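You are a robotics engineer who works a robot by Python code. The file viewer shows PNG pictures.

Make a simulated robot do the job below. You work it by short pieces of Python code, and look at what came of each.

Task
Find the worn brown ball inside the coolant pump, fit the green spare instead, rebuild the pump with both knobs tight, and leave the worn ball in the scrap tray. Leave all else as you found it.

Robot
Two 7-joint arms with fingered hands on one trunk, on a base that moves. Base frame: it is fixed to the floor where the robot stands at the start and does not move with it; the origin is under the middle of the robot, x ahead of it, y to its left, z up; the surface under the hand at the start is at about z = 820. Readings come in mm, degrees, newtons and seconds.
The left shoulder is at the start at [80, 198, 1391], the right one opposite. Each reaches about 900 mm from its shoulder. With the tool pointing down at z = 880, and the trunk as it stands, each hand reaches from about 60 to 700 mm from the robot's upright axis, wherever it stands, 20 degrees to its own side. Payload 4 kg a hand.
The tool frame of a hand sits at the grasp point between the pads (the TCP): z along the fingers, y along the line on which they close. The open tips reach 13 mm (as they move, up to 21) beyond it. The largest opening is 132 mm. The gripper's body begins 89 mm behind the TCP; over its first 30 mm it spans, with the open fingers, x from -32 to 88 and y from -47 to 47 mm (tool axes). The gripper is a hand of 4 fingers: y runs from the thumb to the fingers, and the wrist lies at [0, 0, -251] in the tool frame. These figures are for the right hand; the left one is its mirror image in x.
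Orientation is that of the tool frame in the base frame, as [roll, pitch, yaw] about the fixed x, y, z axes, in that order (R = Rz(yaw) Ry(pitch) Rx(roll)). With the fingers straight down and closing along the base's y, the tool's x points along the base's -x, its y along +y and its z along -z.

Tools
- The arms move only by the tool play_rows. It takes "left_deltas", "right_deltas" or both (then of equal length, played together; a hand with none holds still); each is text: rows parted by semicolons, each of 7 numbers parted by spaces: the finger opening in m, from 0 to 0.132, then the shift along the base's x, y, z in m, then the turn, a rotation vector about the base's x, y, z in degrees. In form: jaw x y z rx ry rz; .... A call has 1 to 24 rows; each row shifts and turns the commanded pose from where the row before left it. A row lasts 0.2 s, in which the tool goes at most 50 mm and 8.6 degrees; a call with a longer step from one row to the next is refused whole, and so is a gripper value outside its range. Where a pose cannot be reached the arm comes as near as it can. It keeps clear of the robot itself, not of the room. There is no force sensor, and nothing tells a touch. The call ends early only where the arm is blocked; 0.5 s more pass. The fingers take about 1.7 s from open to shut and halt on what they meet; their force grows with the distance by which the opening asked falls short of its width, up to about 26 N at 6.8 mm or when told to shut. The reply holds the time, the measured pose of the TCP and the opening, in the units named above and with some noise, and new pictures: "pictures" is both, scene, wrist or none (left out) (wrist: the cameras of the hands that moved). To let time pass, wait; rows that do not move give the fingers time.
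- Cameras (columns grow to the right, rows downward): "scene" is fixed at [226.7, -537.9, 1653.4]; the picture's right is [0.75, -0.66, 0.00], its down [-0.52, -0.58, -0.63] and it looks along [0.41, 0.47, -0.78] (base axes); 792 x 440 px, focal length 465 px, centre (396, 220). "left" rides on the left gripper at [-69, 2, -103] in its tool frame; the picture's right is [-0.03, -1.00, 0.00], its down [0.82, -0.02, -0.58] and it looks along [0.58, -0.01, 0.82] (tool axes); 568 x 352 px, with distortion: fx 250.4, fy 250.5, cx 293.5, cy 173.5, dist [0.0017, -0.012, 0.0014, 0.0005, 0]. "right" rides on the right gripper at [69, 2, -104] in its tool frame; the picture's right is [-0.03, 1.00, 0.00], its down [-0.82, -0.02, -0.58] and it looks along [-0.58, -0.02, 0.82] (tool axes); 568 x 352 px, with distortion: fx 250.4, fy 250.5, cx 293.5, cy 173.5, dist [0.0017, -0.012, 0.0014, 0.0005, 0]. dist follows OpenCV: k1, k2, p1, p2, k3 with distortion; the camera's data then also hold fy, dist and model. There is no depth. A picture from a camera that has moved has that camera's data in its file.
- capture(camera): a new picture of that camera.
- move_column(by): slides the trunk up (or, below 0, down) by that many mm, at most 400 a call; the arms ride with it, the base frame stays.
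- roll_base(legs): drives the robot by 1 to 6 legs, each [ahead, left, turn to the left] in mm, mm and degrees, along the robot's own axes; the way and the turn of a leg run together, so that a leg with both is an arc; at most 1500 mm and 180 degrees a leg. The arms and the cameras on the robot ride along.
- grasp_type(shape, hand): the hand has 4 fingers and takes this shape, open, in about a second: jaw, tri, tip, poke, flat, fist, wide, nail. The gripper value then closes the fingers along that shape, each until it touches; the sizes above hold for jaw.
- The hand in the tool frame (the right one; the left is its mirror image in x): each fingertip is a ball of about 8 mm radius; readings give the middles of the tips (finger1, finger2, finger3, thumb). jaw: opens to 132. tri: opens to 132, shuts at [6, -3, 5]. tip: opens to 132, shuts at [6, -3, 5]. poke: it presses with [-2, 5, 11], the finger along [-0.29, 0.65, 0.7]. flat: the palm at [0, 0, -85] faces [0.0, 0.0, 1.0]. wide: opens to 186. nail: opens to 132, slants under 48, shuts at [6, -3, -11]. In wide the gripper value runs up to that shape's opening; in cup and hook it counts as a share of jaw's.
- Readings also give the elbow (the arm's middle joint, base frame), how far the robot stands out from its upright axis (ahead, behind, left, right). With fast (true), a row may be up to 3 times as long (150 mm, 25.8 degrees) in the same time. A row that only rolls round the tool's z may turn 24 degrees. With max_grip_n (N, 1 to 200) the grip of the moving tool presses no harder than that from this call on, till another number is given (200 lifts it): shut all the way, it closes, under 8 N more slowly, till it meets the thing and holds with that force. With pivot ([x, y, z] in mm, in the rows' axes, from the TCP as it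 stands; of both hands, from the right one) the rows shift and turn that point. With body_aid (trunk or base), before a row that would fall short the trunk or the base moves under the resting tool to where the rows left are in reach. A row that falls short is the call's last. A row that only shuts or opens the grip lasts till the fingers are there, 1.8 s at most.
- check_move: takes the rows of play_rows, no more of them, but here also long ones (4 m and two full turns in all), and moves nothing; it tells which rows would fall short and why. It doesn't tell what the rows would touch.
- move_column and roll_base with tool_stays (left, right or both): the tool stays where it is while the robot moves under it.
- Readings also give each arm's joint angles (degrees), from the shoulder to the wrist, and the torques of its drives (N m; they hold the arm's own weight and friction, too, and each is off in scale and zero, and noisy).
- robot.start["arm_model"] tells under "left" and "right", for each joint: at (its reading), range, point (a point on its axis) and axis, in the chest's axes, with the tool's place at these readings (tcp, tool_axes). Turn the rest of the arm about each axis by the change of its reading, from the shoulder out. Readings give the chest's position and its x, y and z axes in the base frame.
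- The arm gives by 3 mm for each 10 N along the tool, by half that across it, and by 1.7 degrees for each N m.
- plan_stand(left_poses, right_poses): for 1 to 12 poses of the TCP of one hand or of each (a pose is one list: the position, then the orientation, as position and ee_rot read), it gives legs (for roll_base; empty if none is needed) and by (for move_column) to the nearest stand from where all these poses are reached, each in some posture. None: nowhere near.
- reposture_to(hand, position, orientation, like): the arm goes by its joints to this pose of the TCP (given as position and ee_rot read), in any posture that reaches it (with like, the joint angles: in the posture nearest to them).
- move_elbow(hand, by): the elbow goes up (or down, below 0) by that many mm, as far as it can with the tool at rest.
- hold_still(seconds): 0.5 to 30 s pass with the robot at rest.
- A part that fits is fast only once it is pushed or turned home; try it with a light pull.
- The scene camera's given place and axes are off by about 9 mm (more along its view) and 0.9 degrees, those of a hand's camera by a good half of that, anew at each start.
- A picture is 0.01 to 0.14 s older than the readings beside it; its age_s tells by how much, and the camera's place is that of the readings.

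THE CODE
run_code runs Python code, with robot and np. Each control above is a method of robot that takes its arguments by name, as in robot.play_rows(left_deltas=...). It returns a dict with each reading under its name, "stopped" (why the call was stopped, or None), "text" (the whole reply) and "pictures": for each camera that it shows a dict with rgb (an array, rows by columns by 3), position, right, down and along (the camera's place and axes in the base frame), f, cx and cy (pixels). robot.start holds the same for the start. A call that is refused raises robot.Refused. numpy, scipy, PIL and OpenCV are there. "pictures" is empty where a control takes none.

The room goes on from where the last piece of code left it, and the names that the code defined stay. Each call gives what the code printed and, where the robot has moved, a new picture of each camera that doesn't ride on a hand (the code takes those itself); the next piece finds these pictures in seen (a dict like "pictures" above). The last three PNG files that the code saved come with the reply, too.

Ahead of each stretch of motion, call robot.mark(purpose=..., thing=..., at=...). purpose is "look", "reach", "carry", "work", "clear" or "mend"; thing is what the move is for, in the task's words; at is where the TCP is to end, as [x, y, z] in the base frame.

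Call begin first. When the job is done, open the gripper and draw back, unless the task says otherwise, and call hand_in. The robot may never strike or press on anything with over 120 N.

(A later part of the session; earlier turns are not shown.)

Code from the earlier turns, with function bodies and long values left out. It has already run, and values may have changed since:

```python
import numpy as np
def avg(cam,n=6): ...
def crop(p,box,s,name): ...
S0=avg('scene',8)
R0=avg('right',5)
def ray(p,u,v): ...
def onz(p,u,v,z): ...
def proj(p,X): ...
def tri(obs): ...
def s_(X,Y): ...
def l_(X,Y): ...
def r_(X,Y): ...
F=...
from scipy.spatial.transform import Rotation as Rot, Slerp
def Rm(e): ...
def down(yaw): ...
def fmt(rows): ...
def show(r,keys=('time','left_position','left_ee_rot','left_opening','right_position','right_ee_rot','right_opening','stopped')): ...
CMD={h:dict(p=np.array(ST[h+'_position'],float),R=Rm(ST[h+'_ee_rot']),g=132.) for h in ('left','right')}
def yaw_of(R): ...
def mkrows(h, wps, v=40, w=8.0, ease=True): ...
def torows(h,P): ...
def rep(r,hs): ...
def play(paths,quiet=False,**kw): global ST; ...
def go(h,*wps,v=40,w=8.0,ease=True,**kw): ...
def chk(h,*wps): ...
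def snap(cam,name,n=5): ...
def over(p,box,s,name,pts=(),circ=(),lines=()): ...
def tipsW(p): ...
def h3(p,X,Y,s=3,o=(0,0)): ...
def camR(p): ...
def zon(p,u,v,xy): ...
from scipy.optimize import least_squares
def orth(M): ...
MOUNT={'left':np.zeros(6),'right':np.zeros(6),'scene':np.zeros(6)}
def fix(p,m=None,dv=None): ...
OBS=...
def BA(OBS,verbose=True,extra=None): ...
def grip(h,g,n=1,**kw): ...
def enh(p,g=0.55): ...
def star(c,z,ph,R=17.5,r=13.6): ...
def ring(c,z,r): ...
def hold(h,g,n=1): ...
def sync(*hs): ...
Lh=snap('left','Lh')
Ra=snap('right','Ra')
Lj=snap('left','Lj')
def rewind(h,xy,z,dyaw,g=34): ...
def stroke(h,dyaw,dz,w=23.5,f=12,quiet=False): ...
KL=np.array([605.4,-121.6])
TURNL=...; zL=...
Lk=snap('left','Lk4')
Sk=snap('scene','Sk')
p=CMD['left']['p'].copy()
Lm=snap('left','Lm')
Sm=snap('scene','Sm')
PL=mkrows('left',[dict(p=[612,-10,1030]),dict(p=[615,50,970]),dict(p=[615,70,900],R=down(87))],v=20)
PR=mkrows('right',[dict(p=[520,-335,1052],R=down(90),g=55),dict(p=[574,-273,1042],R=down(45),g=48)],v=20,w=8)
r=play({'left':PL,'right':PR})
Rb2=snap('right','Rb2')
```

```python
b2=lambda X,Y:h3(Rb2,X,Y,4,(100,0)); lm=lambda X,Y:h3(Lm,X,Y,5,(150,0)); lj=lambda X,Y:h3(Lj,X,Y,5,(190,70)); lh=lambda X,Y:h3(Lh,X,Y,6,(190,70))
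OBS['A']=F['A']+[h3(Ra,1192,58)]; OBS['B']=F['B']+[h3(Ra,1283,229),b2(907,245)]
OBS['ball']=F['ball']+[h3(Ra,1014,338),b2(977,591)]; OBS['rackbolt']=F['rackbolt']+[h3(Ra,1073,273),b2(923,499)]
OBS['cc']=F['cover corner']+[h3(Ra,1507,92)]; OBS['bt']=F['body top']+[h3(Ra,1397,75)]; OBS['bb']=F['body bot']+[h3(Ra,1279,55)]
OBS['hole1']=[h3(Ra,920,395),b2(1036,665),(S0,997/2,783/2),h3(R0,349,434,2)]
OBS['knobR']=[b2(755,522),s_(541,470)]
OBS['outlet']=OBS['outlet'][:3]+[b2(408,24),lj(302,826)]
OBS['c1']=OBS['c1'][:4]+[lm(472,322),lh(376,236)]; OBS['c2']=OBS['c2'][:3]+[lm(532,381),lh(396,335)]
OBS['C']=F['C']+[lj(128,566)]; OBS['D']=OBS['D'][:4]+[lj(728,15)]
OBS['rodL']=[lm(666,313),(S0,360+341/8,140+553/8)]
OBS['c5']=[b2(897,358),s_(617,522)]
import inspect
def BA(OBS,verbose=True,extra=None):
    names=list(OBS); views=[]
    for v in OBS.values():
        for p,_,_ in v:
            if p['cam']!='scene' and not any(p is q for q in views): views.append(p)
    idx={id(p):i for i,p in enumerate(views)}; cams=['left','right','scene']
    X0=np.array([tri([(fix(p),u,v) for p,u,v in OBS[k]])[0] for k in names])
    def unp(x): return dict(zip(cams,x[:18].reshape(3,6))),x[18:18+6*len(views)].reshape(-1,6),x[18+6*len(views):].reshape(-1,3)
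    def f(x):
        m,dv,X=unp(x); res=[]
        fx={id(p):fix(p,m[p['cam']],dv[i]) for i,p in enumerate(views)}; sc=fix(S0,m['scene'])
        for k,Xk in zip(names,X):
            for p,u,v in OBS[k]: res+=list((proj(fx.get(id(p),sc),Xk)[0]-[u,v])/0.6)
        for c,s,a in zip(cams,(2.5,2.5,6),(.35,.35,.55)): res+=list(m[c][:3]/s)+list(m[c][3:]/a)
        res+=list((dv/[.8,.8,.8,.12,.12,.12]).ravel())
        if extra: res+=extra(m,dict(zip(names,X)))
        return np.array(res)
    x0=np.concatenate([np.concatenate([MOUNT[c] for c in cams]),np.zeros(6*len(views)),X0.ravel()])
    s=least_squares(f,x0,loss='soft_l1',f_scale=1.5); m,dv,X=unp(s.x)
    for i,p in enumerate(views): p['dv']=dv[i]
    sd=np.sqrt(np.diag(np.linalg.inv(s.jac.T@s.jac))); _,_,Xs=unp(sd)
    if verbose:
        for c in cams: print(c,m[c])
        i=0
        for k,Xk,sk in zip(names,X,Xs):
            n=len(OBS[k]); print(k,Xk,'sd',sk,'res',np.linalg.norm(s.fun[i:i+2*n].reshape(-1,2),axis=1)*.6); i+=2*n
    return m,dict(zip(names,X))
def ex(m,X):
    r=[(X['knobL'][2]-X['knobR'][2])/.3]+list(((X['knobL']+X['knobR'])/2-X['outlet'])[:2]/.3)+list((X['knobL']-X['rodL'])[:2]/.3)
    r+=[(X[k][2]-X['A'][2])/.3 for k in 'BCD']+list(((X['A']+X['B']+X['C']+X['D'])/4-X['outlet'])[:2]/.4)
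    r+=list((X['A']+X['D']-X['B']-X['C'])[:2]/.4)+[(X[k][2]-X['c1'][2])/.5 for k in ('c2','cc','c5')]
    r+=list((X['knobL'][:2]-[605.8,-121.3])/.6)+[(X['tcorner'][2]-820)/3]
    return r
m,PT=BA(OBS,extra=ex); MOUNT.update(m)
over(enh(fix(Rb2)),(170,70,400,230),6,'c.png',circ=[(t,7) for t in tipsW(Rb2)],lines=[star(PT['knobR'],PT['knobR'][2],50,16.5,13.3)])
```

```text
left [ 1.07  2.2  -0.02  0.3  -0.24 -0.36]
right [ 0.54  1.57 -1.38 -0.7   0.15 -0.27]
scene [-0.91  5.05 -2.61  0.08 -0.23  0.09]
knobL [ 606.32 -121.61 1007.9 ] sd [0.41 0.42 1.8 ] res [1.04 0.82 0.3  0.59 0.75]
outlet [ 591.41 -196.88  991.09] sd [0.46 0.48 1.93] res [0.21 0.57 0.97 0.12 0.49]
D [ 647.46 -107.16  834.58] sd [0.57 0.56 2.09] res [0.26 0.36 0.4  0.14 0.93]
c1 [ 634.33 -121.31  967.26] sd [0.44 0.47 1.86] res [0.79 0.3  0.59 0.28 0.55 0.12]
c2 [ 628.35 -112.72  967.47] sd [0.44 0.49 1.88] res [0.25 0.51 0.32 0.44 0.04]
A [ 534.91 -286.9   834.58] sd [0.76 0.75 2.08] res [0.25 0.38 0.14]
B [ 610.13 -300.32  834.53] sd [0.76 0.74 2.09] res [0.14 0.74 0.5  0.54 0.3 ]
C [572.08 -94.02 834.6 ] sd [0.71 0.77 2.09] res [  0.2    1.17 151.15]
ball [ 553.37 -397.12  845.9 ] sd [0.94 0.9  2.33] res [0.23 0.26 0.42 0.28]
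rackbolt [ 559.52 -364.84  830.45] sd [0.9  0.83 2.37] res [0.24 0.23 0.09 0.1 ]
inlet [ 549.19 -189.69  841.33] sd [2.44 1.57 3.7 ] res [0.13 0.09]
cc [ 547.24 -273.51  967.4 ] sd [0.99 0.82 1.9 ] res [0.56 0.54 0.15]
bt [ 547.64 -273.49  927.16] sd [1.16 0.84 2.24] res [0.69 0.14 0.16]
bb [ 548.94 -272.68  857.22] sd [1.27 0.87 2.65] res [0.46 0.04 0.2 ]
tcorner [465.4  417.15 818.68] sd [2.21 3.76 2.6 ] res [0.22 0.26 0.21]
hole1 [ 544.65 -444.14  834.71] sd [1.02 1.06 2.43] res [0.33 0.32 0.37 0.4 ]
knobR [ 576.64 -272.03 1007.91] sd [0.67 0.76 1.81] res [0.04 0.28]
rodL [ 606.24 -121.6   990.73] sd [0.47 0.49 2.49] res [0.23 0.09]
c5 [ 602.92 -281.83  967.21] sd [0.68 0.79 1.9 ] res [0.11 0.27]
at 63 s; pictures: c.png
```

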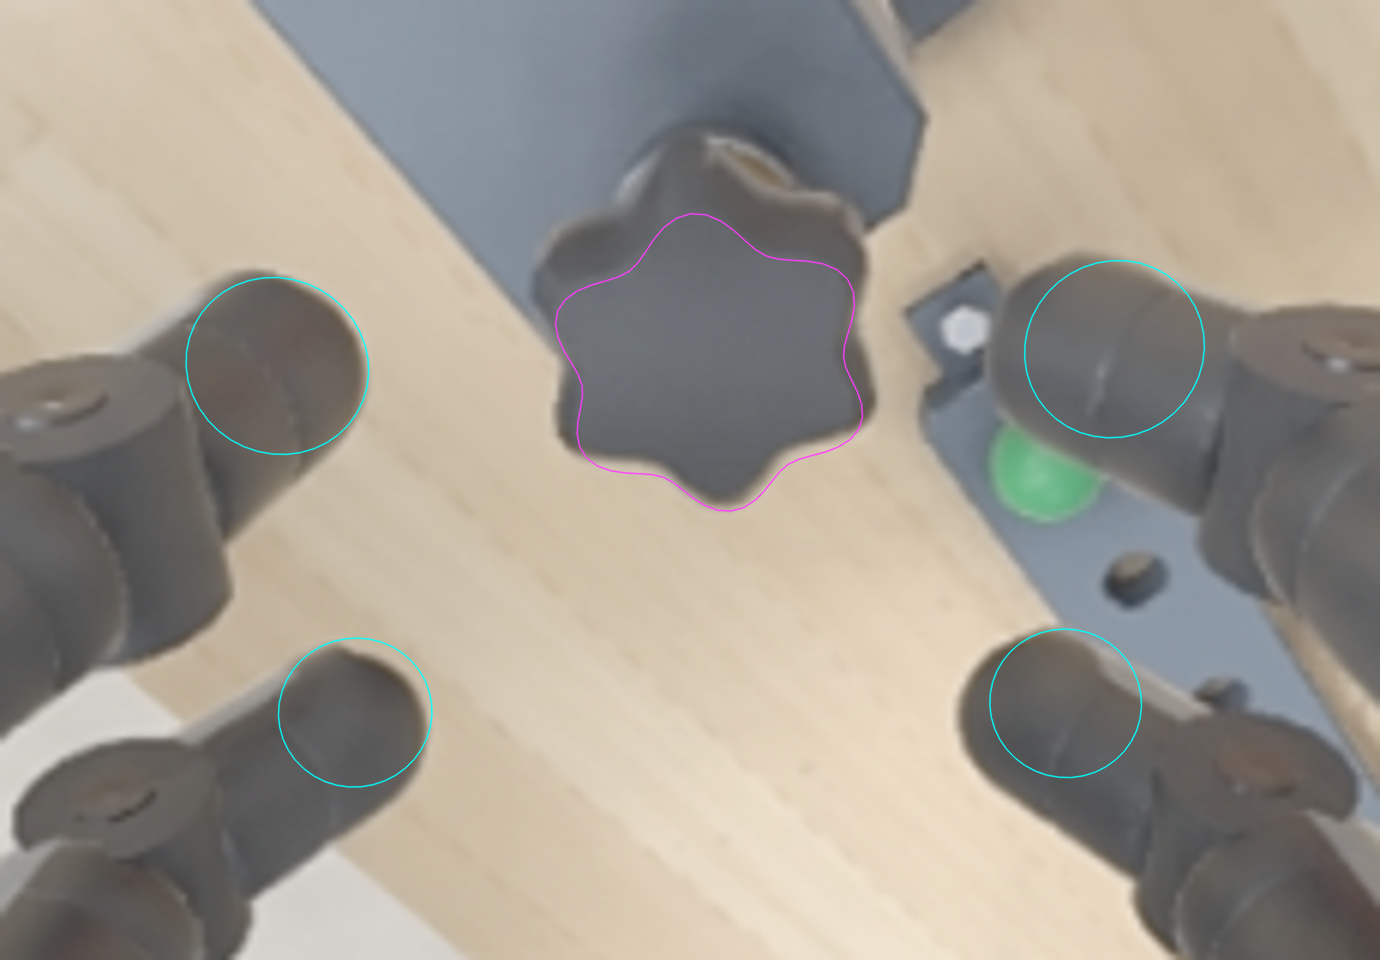

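```python
OBS['C']=F['C']
KR=np.array([577.0,-272.4])
go('right',dict(p=[*KR,1025],R=down(42),g=44),dict(p=[*KR,1005.5],R=down(40),g=36),v=12)
r=grip('right',0,max_grip_n=15); print(r['right_fingertips'])
Rc=snap('right','Rc'); crop(enh(Rc),(180,70,400,250),5,'a.png')
robot.mark(purpose='work',thing='right knob: unscrew',at=[577,-272,1012])
r=go('right',dict(dyaw=6),w=6); print(r['right_fingertips'])
Rd=snap('right','Rd'); crop(enh(Rd),(180,70,400,250),5,'b.png')
```

```text
right t 64.6 pos [577.4, -271.7, 1006.3] rot [-179.9, 0.2, 40.0] open 33.4 | cmd [ 577.  -272.4 1005.5] [-180.    0.   40.] 
   q [8.4, 12.0, 51.2, 48.7, 121.3, 146.3, 162.8] tq [-0.38, 12.26, 9.49, 8.32, 0.05, -0.08, -0.01] chest z 1386.9
right t 66.6 pos [577.8, -271.7, 1004.6] rot [-179.8, 0.2, 40.2] open 14.5 | cmd [ 577.  -272.4 1005.5] [-180.    0.   40.] 
   q [8.4, 11.9, 51.1, 48.8, 121.4, 146.2, 162.6] tq [0.9, 13.36, 11.29, 10.17, -0.4, -0.43, 0.09] chest z 1388.1
[[17.8, 16.3, 4.5], [-17.8, 13.1, 4.3], [-18.3, -14.3, 4.1], [18.2, -13.0, 5.7]]
right t 67.3 pos [579.1, -271.2, 1004.6] rot [179.9, 0.0, 46.1] open 14.1 | cmd [ 577.  -272.4 1005.5] [-180.    0.   46.] 
   q [8.4, 11.4, 51.8, 48.4, 122.0, 145.2, 157.6] tq [0.98, 13.92, 11.81, 10.65, -0.53, -0.4, -0.1] chest z 1388.1
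[[17.8, 16.3, 4.5], [-18.5, 11.6, 3.2], [-17.6, -13.3, 3.8], [19.4, -12.9, 4.5]]
at 67 s; pictures: scene, a.png, b.png
```

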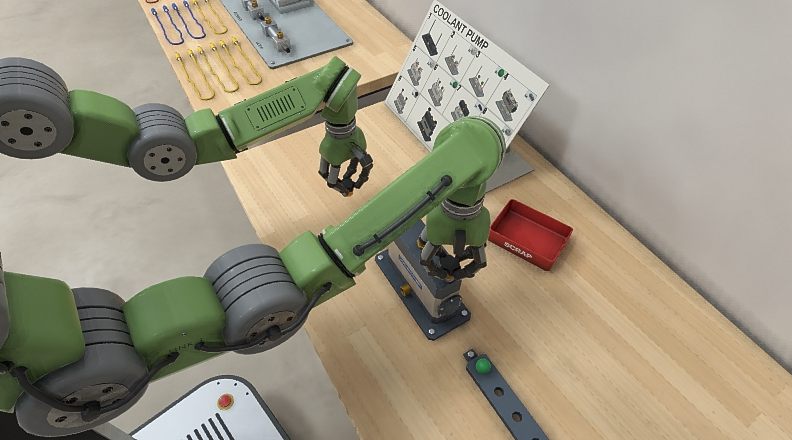

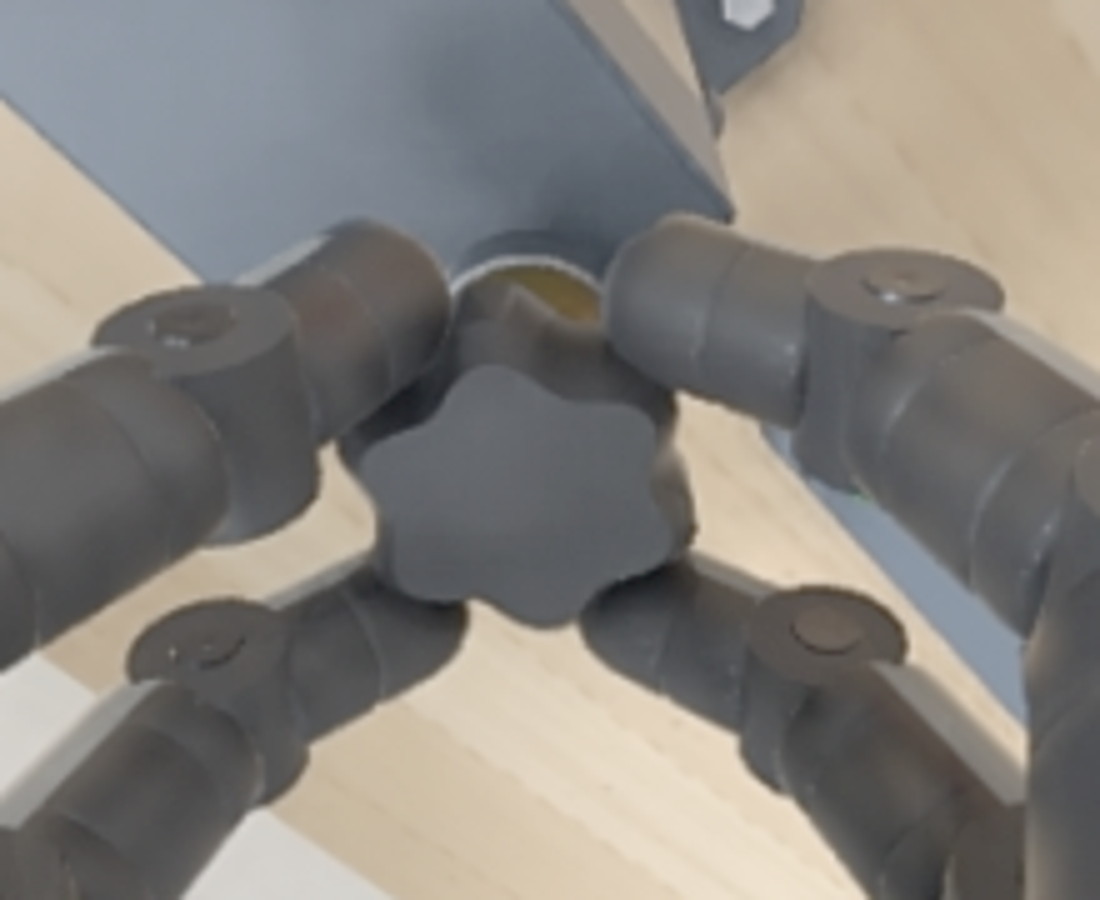

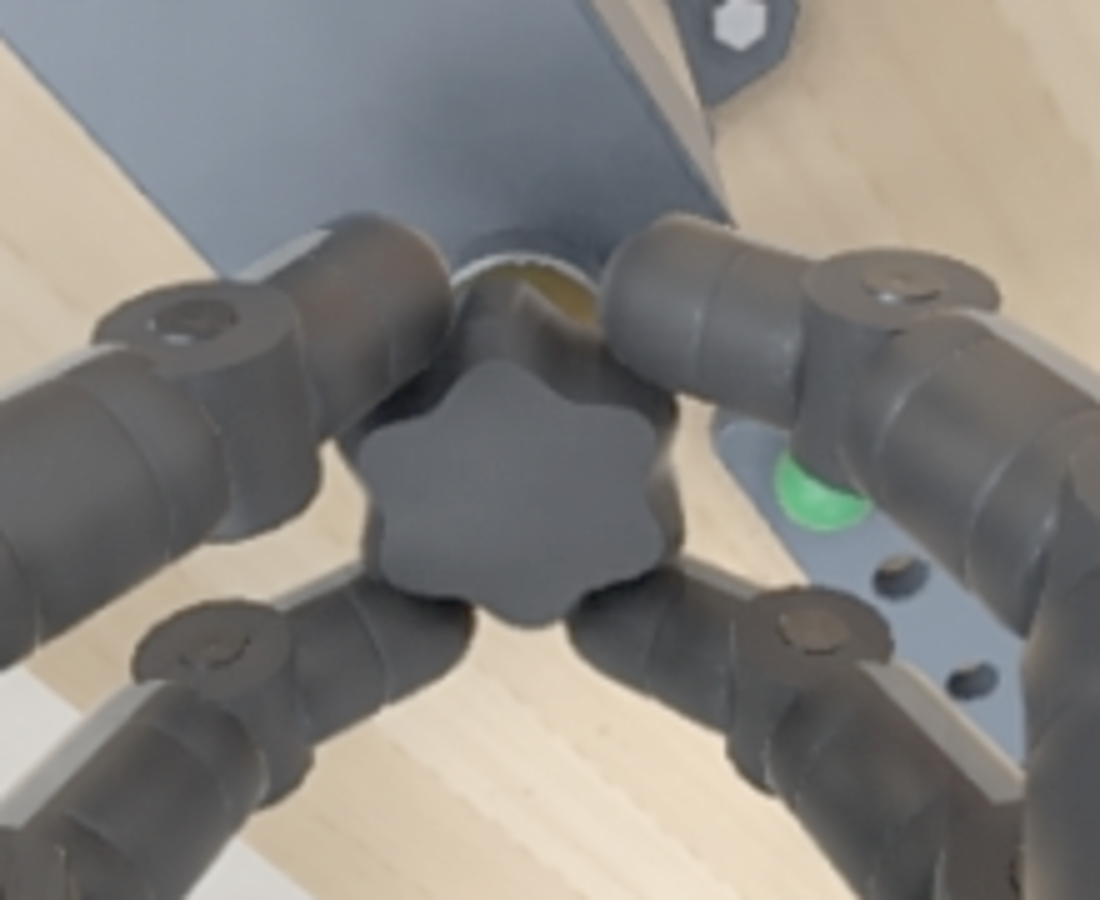

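```python
r=go('right',dict(dyaw=20),w=8); print(r['right_fingertips'])
Re=snap('right','Re'); crop(enh(Re),(180,70,400,250),5,'b.png')
```

```text
right t 68.6 pos [576.1, -271.8, 1004.0] rot [-179.4, 0.1, 65.9] open 8.5 | cmd [ 577.  -272.4 1005.5] [-180.    0.   66.] 
   q [8.5, 10.5, 56.1, 43.7, 123.4, 143.6, 138.9] tq [1.28, 14.66, 11.87, 10.8, -0.81, -0.15, -0.02] chest z 1384.5
[[18.2, 10.4, 4.6], [-17.9, 8.3, 3.2], [-17.8, -5.7, 1.7], [20.0, -6.4, 2.7]]
at 69 s; pictures: scene, b.png
```

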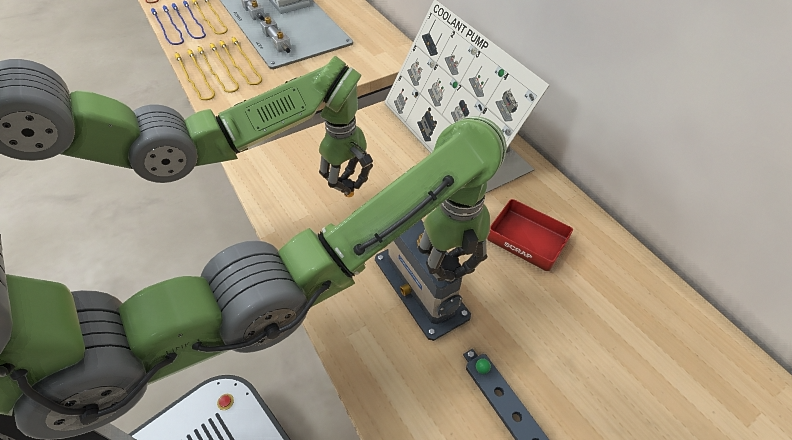

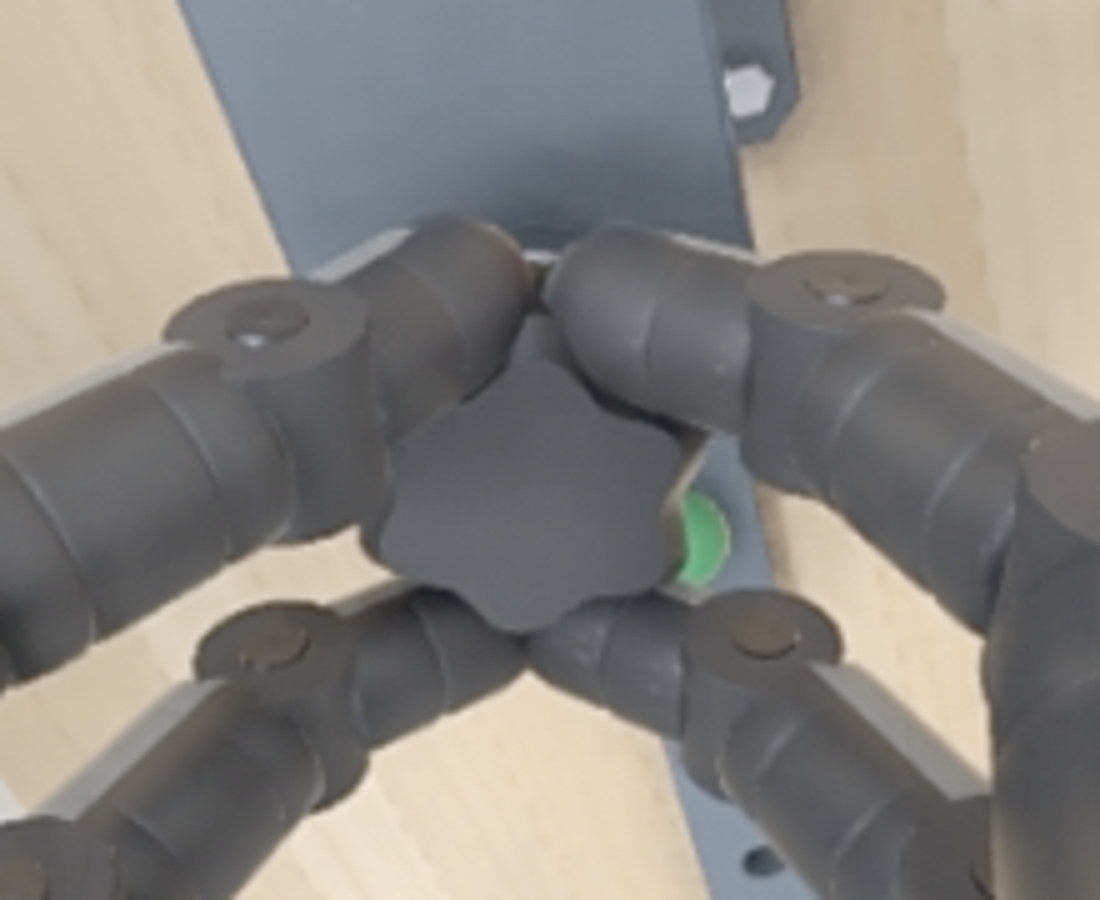

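```python
r=go('right',dict(dyaw=304,p=CMD['right']['p']+[0,0,1.3]),w=23.5); TURNR=314
zR=1005.5+1.3
for i in range(3):
    r0=rewind('right',KR,zR,-330); base=r0['right_joint torques'][1]+r0['right_joint torques'][2]
    r=stroke('right',330,1.5 if i<2 else 4.2); TURNR+=330; zR+=1.4
    tq=r['right_joint torques']; print(TURNR,'load',tq[1]+tq[2]-base,r['right_fingertips'],r['left_fingertips'])
Rf=snap('right','Rf'); crop(enh(Rf),(180,70,400,250),5,'b.png')
Ln=snap('left','Ln'); crop(enh(Ln),(190,70,410,250),5,'c.png')
```

```text
right t 72.0 pos [576.4, -272.9, 1005.2] rot [-179.9, 0.2, 10.1] open 2.8 | cmd [ 577.  -272.4 1006.8] [180.   0.  10.] 
   q [8.5, 6.7, 79.1, 14.1, 136.7, 124.1, -151.9] tq [1.42, 15.76, 13.04, 11.12, -0.46, -0.31, -0.02] chest z 1386.3
right t 80.8 pos [577.1, -270.5, 1009.1] rot [-179.8, 0.0, 10.0] open 15.1 | cmd [ 577.  -272.4 1008.3] [180.   0.  10.] 
   q [8.5, 6.7, 79.0, 15.3, 135.9, 125.9, -152.9] tq [0.88, 12.59, 10.71, 9.35, -0.49, -0.56, -0.05] chest z 1383.0
644 load 1.1600000000000001 [[17.7, 17.2, 5.2], [-18.1, 12.2, 4.0], [-18.2, -12.2, 3.8], [18.9, -13.9, 4.8]] [[-17.8, 13.8, 4.0], [18.1, 0.2, 2.9], [18.5, -9.2, 5.1], [-20.9, -10.7, 3.3]]
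right t 90.6 pos [574.2, -271.4, 1009.8] rot [-179.8, 0.1, 10.0] open 18.1 | cmd [ 577.  -272.4 1009.7] [180.   0.  10.] 
   q [8.5, 6.2, 78.9, 15.6, 136.1, 125.4, -152.6] tq [-0.28, 11.87, 10.7, 8.16, -0.08, 0.39, -0.06] chest z 1387.1
974 load 0.7300000000000004 [[17.6, 16.8, 4.7], [-18.4, 10.4, 3.2], [-18.2, -11.9, 3.1], [18.7, -18.0, 4.5]] [[-17.8, 13.8, 4.0], [18.1, 0.2, 2.9], [18.5, -9.2, 5.1], [-20.9, -10.7, 3.3]]
right t 99.5 pos [574.7, -270.7, 1010.7] rot [-179.5, 0.2, 10.2] open 15.9 | cmd [ 577.  -272.4 1013.8] [180.   0.  10.] 
   q [8.6, 6.2, 78.7, 16.3, 135.8, 126.3, -153.4] tq [1.81, 13.92, 12.05, 11.4, -0.76, -0.6, -0.02] chest z 1388.1
1304 load 4.210000000000001 [[17.7, 18.0, 5.0], [-17.8, 9.3, 3.8], [-17.8, -9.5, 5.1], [19.3, -16.8, 5.2]] [[-17.8, 13.8, 4.0], [17.8, 1.0, 2.6], [18.5, -9.2, 5.1], [-20.5, -12.3, 3.9]]
at 99 s; pictures: scene, b.png, c.png
```

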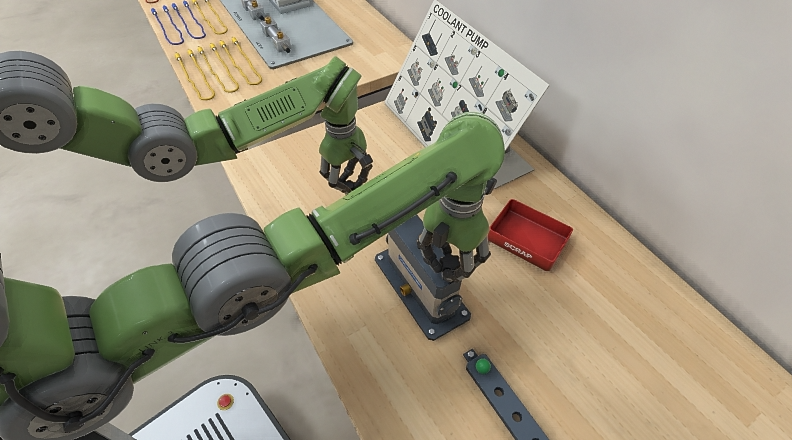

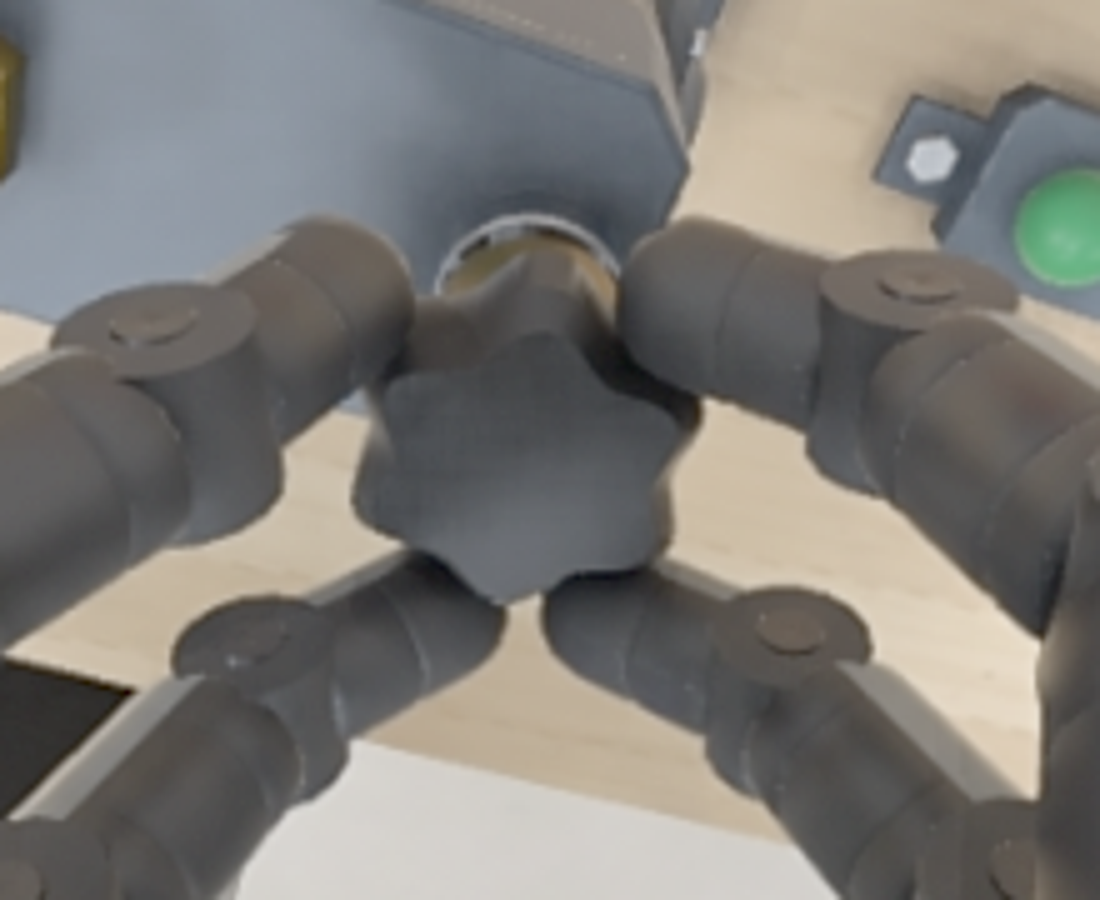

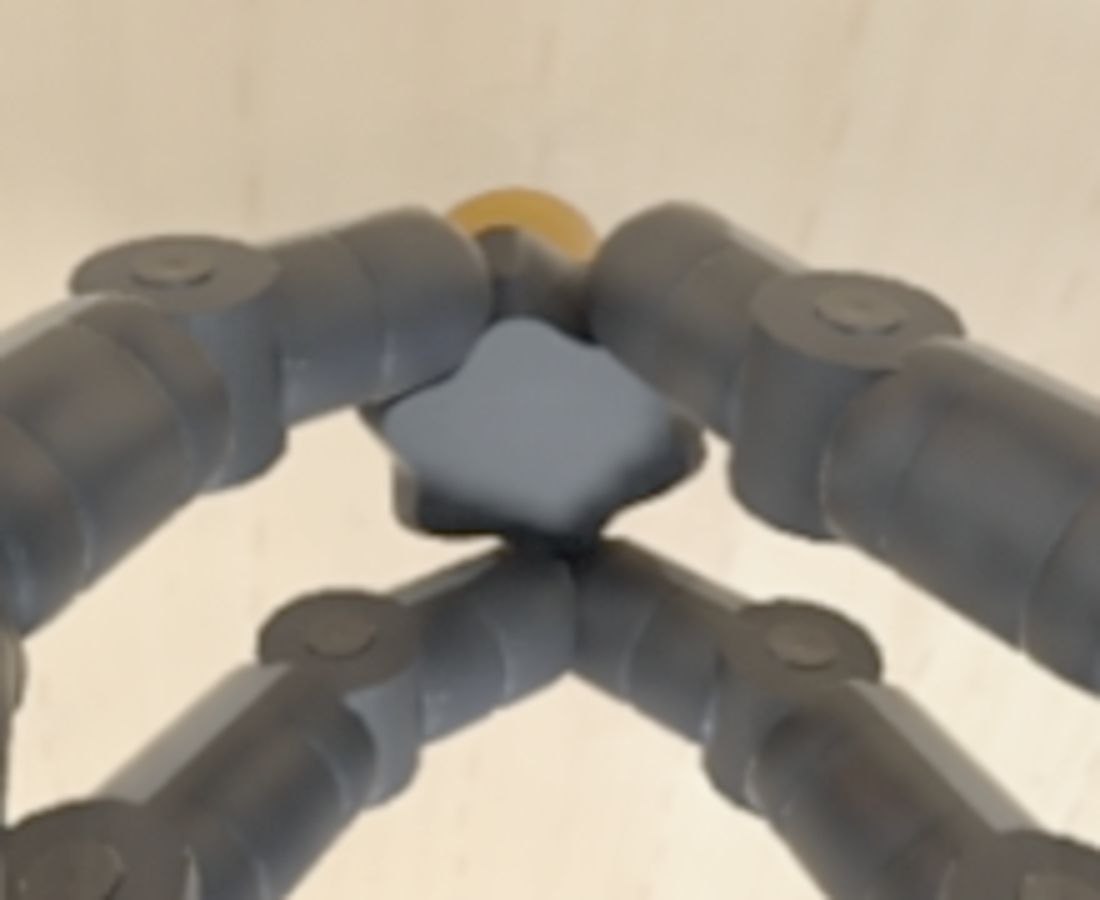

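```python
def knob_curves(c,Rk,ph):
    cs=[star((0,0),0,ph,16.2,13.0),star((0,0),-3.5,ph,17.8,14.4),star((0,0),-11,ph,17.8,14.4),star((0,0),-14.3,ph,16.2,13.0),ring((0,0),-32.4,11)]
    return [c+Rk.apply(x) for x in cs]
over(enh(fix(Lh)),(240,100,350,210),9,'a.png',lines=knob_curves(np.array([606.3,-121.6,1009.4]),Rot.identity(),87))
crop(enh(Ln,.6),(240,90,350,200),9,'b.png')
```

```text
at 99 s; pictures: a.png, b.png
```

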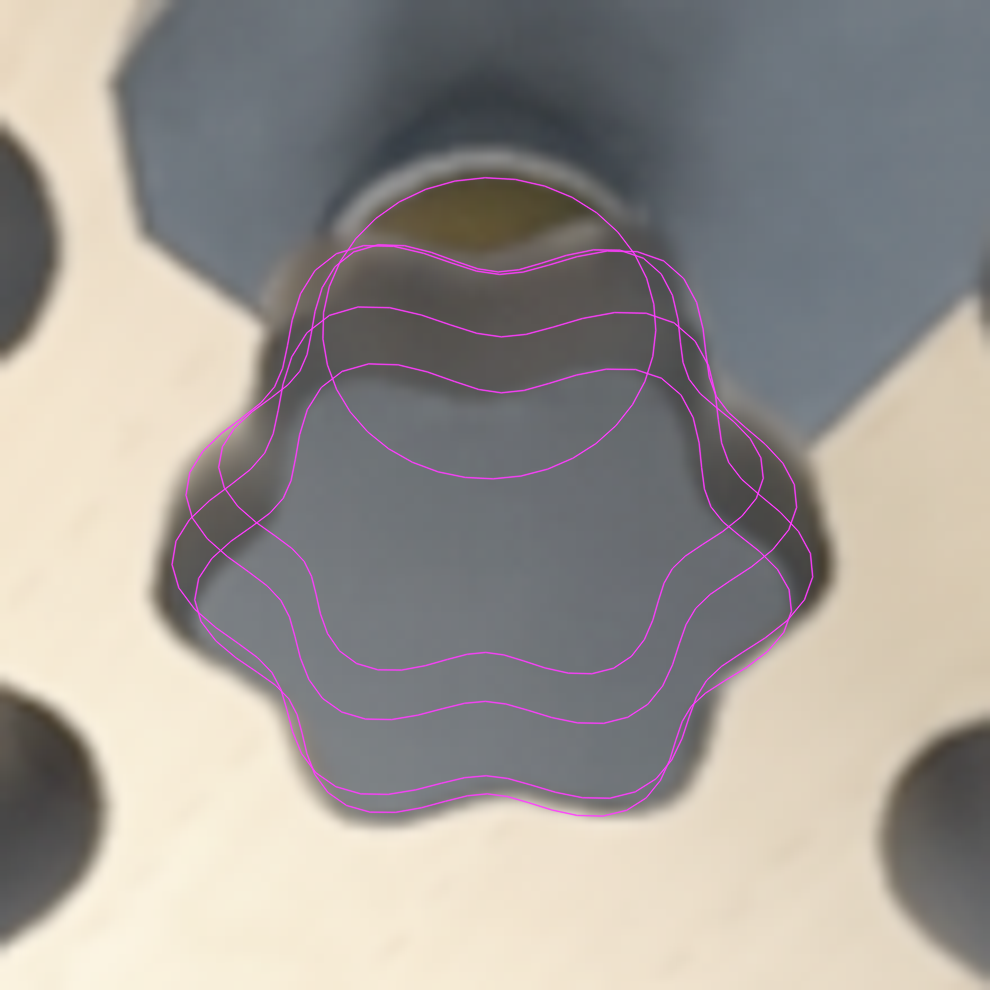

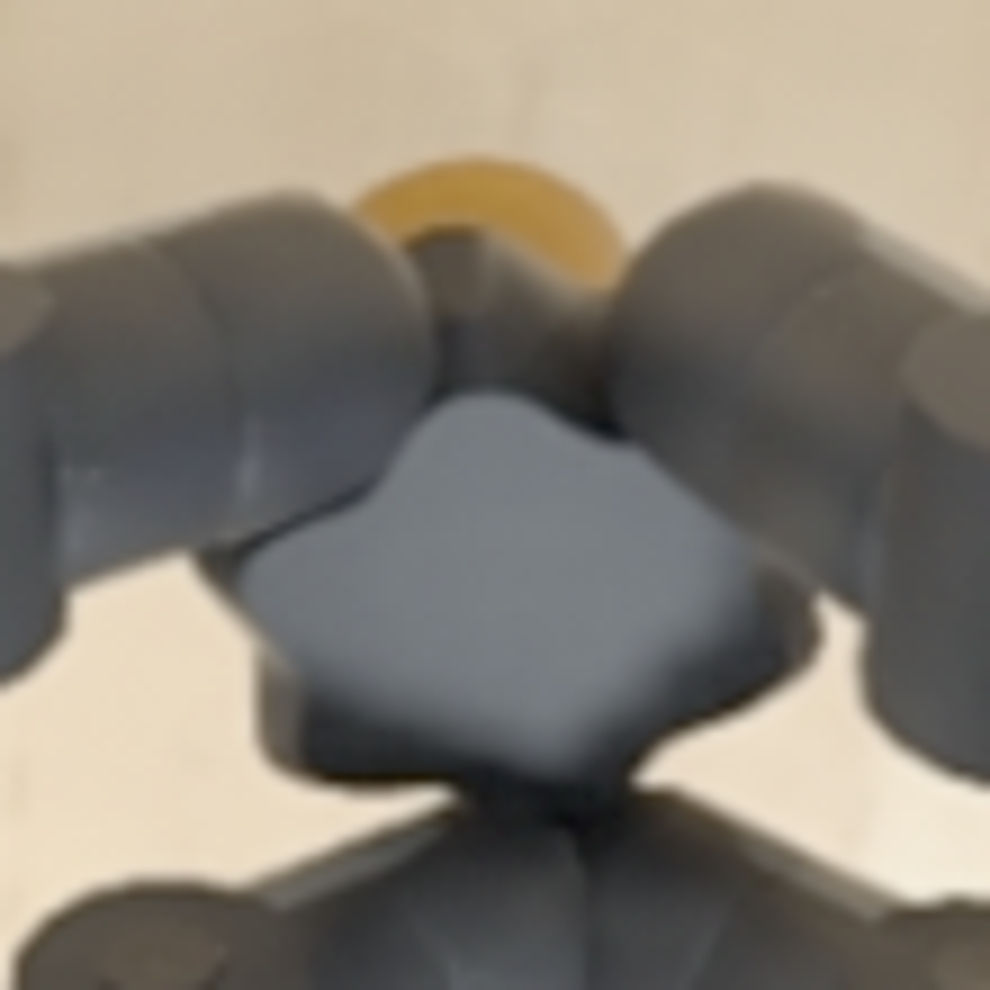

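```python
def dstar(z,ph,R,r,step=1.5):
    t=np.radians(np.arange(0,360.1,step)); rad=(R+r)/2+(R-r)/2*np.cos(6*t); t=t+np.radians(ph)
    return np.stack([rad*np.cos(t),rad*np.sin(t),np.full_like(t,z)],1)
def kc(x):
    cs=[dstar(0,x[5],16.2,13.0),dstar(-3,x[5],18.9,15.2),dstar(-13,x[5],18.9,15.2),dstar(-16,x[5],16.2,13),dstar(-32.4,0,11.4,11.4)]
    Rk=Rot.from_rotvec([x[3],x[4],0],degrees=True); return [x[:3]+Rk.apply(c) for c in cs]
def dcurve(U,pt):
    a=U[:-1]; d=U[1:]-a; t=np.clip(((pt-a)*d).sum(1)/(d*d).sum(1),0,1); e=pt-(a+t[:,None]*d); i=np.argmin((e*e).sum(1))
    return np.sign(d[i,0]*e[i,1]-d[i,1]*e[i,0])*np.linalg.norm(e[i])
def fitknob(p,groups,x0,s,o,fixed=()):
    q=fix(p); x0=np.array(x0,float)
    def f(x):
        C=[proj(q,c) for c in kc(x)]; res=[]
        for ci,pts in groups:
            for X,Y in pts:
                pt=np.array([o[0]+X/s-.5,o[1]+Y/s-.5]); d=[dcurve(C[c],pt) for c in ci]
                res.append(max(d,key=lambda v:-v*SG) if len(d)>1 else d[0])
        return np.array(res+[(x[i]-x0[i])*10 for i in fixed])
    C=proj(q,kc(x0)[0]); SG=np.sign(dcurve(C,C.mean(0)))*-1
    s_=least_squares(f,x0,loss='soft_l1'); return s_.x,np.sqrt(np.mean(s_.fun**2))
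G=[((0,),[(420,425),(450,398),(490,391),(530,402),(590,438),(370,497),(300,532),(245,575),(320,784),(400,787),(630,785),(670,745)]),
   ((1,),[(260,690),(265,750),(815,645),(815,605)]),((4,),[(360,205),(410,172),(480,157),(550,172),(605,215),(622,255)]),((2,),[(410,243),(450,228),(500,238),(580,287)])]
tp=Ln['tp']; print(tp,Ln['tR'].as_euler('xyz',degrees=True))
best=min((fitknob(Ln,G,[tp[0],tp[1]-2,tp[2]+2,a,0,ph],9,(240,90)) for a in(-10,-20) for ph in (75,85,95,105)),key=lambda t:t[1]); print(best)
over(enh(fix(Ln),.6),(240,90,350,200),9,'b.png',lines=kc(best[0])); print(kc(best[0])[4].mean(0))
```

```text
[615.4  68.9 903.8] [-179.9    0.1   86.9]
(array([614.87,  67.9 , 898.86,  -8.64,  -5.47, 100.21]), np.float64(0.46058436949017745))
[617.99  63.04 866.98]
at 99 s; pictures: b.png
```

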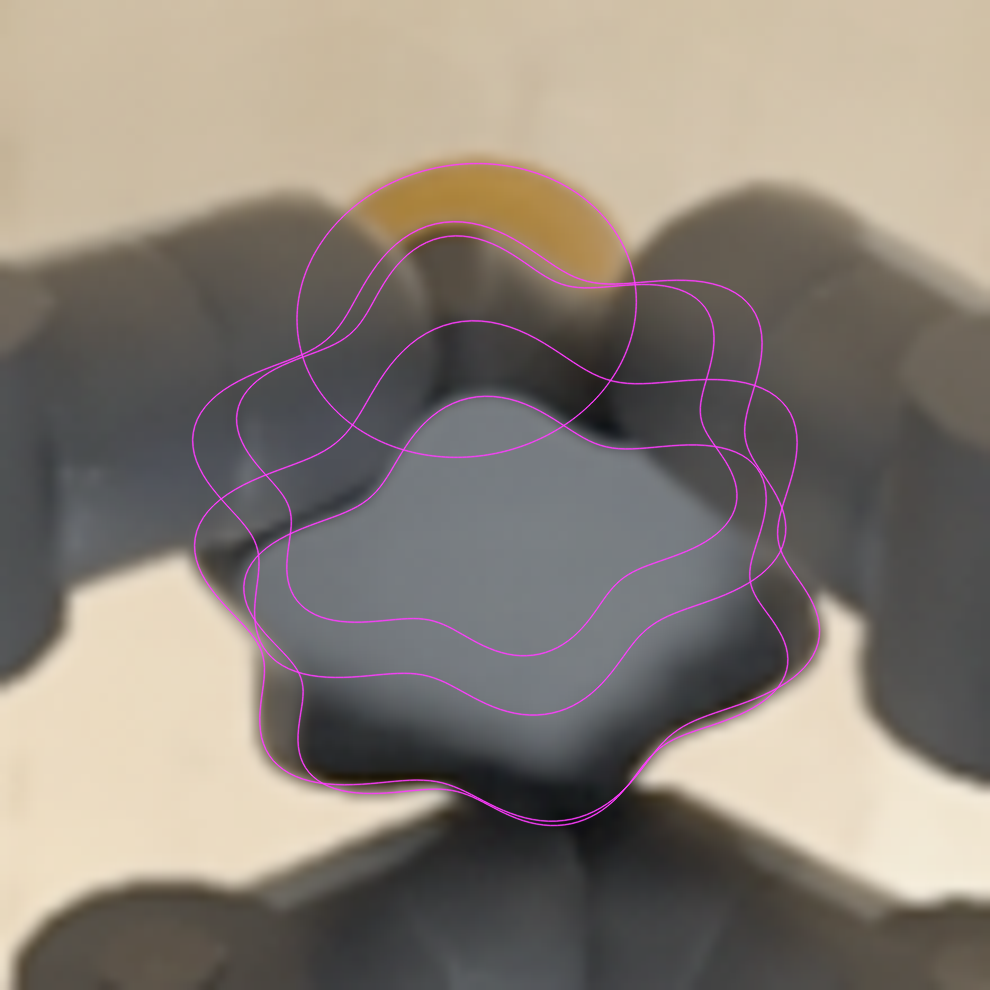

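```python
robot.mark(purpose='carry',thing='left knob',at=[615,70,856])
Rc_=Rot.from_rotvec([8.0,5.0,0],degrees=True)*CMD['left']['R']
r=go('left',dict(p=[615,70,863],R=Rc_,v=18),dict(p=[615,70,854.8],v=6)); print(r['left_fingertips'])
Lo=snap('left','Lo'); crop(enh(Lo,.6),(220,70,370,220),7,'b.png')
So=snap('scene','So'); crop(So,(310,150,410,230),9,'c.png')
```

```text
left t 100.9 pos [616.7, 70.1, 857.7] rot [-174.3, -7.8, 86.7] open 8.8 | cmd [615.   70.  854.8] [-174.56   -7.72   86.63] 
   q [-16.3, 58.8, -15.3, 35.0, 141.2, 103.6, 161.8] tq [2.46, 17.01, 14.94, 0.83, -0.19, -0.77, 0.24] chest z 1387.1
[[-18.5, 12.6, 3.2], [17.8, -0.7, 3.5], [18.5, -9.2, 5.1], [-20.5, -12.3, 3.9]]
at 101 s; pictures: scene, b.png, c.png
```

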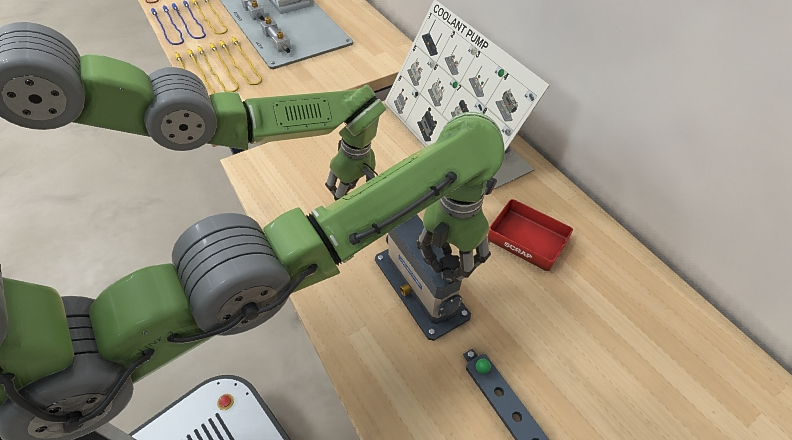

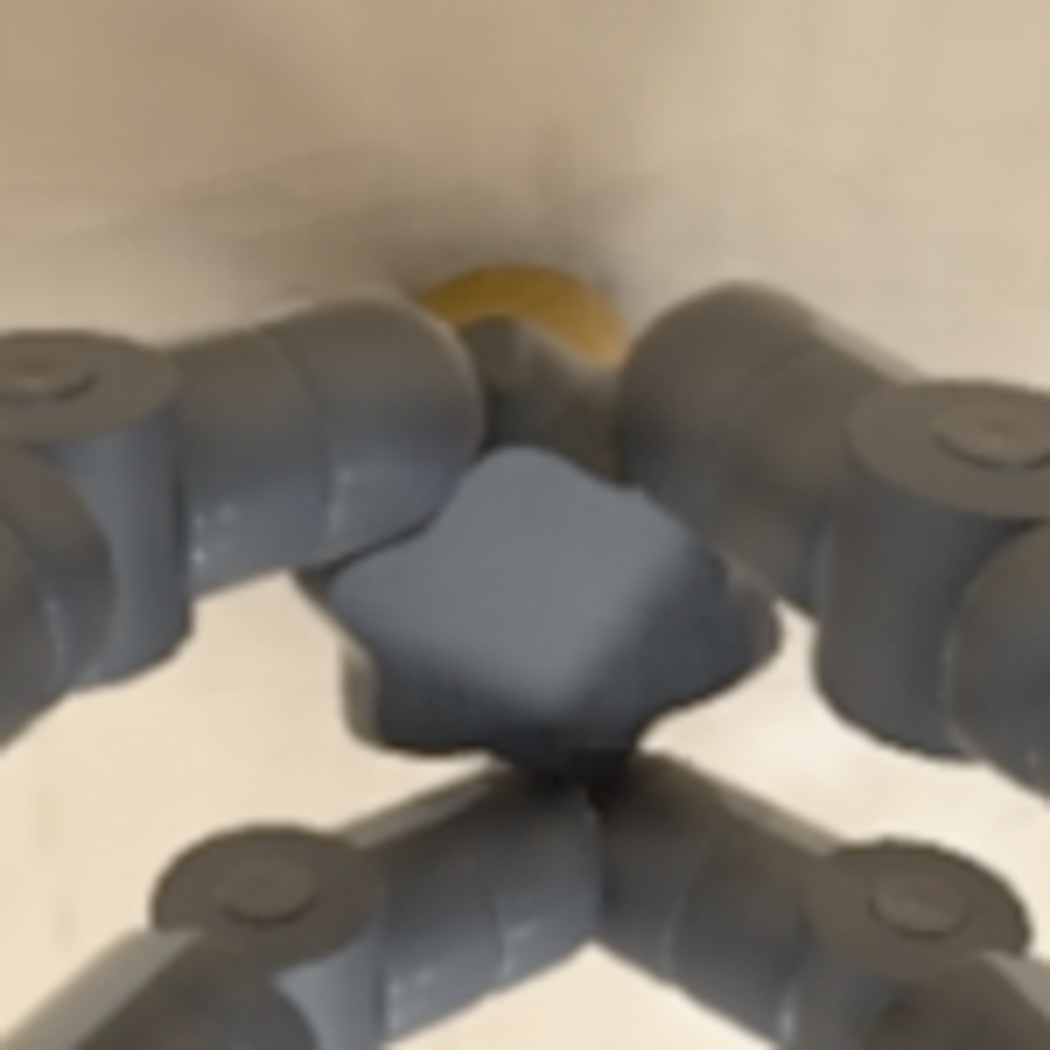

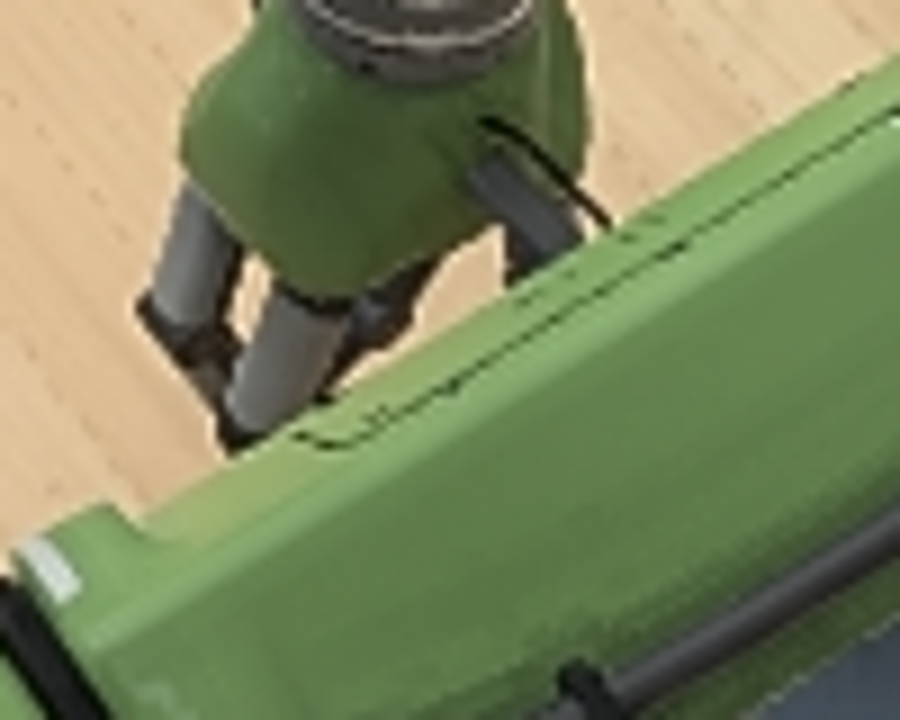

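```python
robot.mark(purpose='clear',thing='left knob',at=[615,70,900])
r=grip('left',44)
r=go('left',dict(p=[615,70,875],v=12),dict(p=[615,70,905],R=down(87),v=15))
Lp=snap('left','Lp'); crop(enh(Lp,.7),(200,40,400,200),6,'b.png')
```

```text
left t 102.8 pos [616.7, 69.1, 857.1] rot [-174.4, -7.8, 86.6] open 44.8 | cmd [615.   70.  854.8] [-174.56   -7.72   86.63] 
   q [-16.4, 57.7, -15.2, 36.9, 140.7, 104.6, 161.3] tq [2.14, 19.21, 17.37, 2.25, -0.13, -0.27, 0.33] chest z 1388.8
left t 104.3 pos [613.7, 70.5, 908.6] rot [-179.5, 0.0, 87.0] open 44.7 | cmd [615.  70. 905.] [180.   0.  87.] 
   q [-13.3, 42.5, -9.0, 66.7, 136.4, 124.8, 146.6] tq [2.24, 17.91, 16.76, 2.48, -0.04, -0.46, 0.3] chest z 1388.8
at 104 s; pictures: scene, b.png
```

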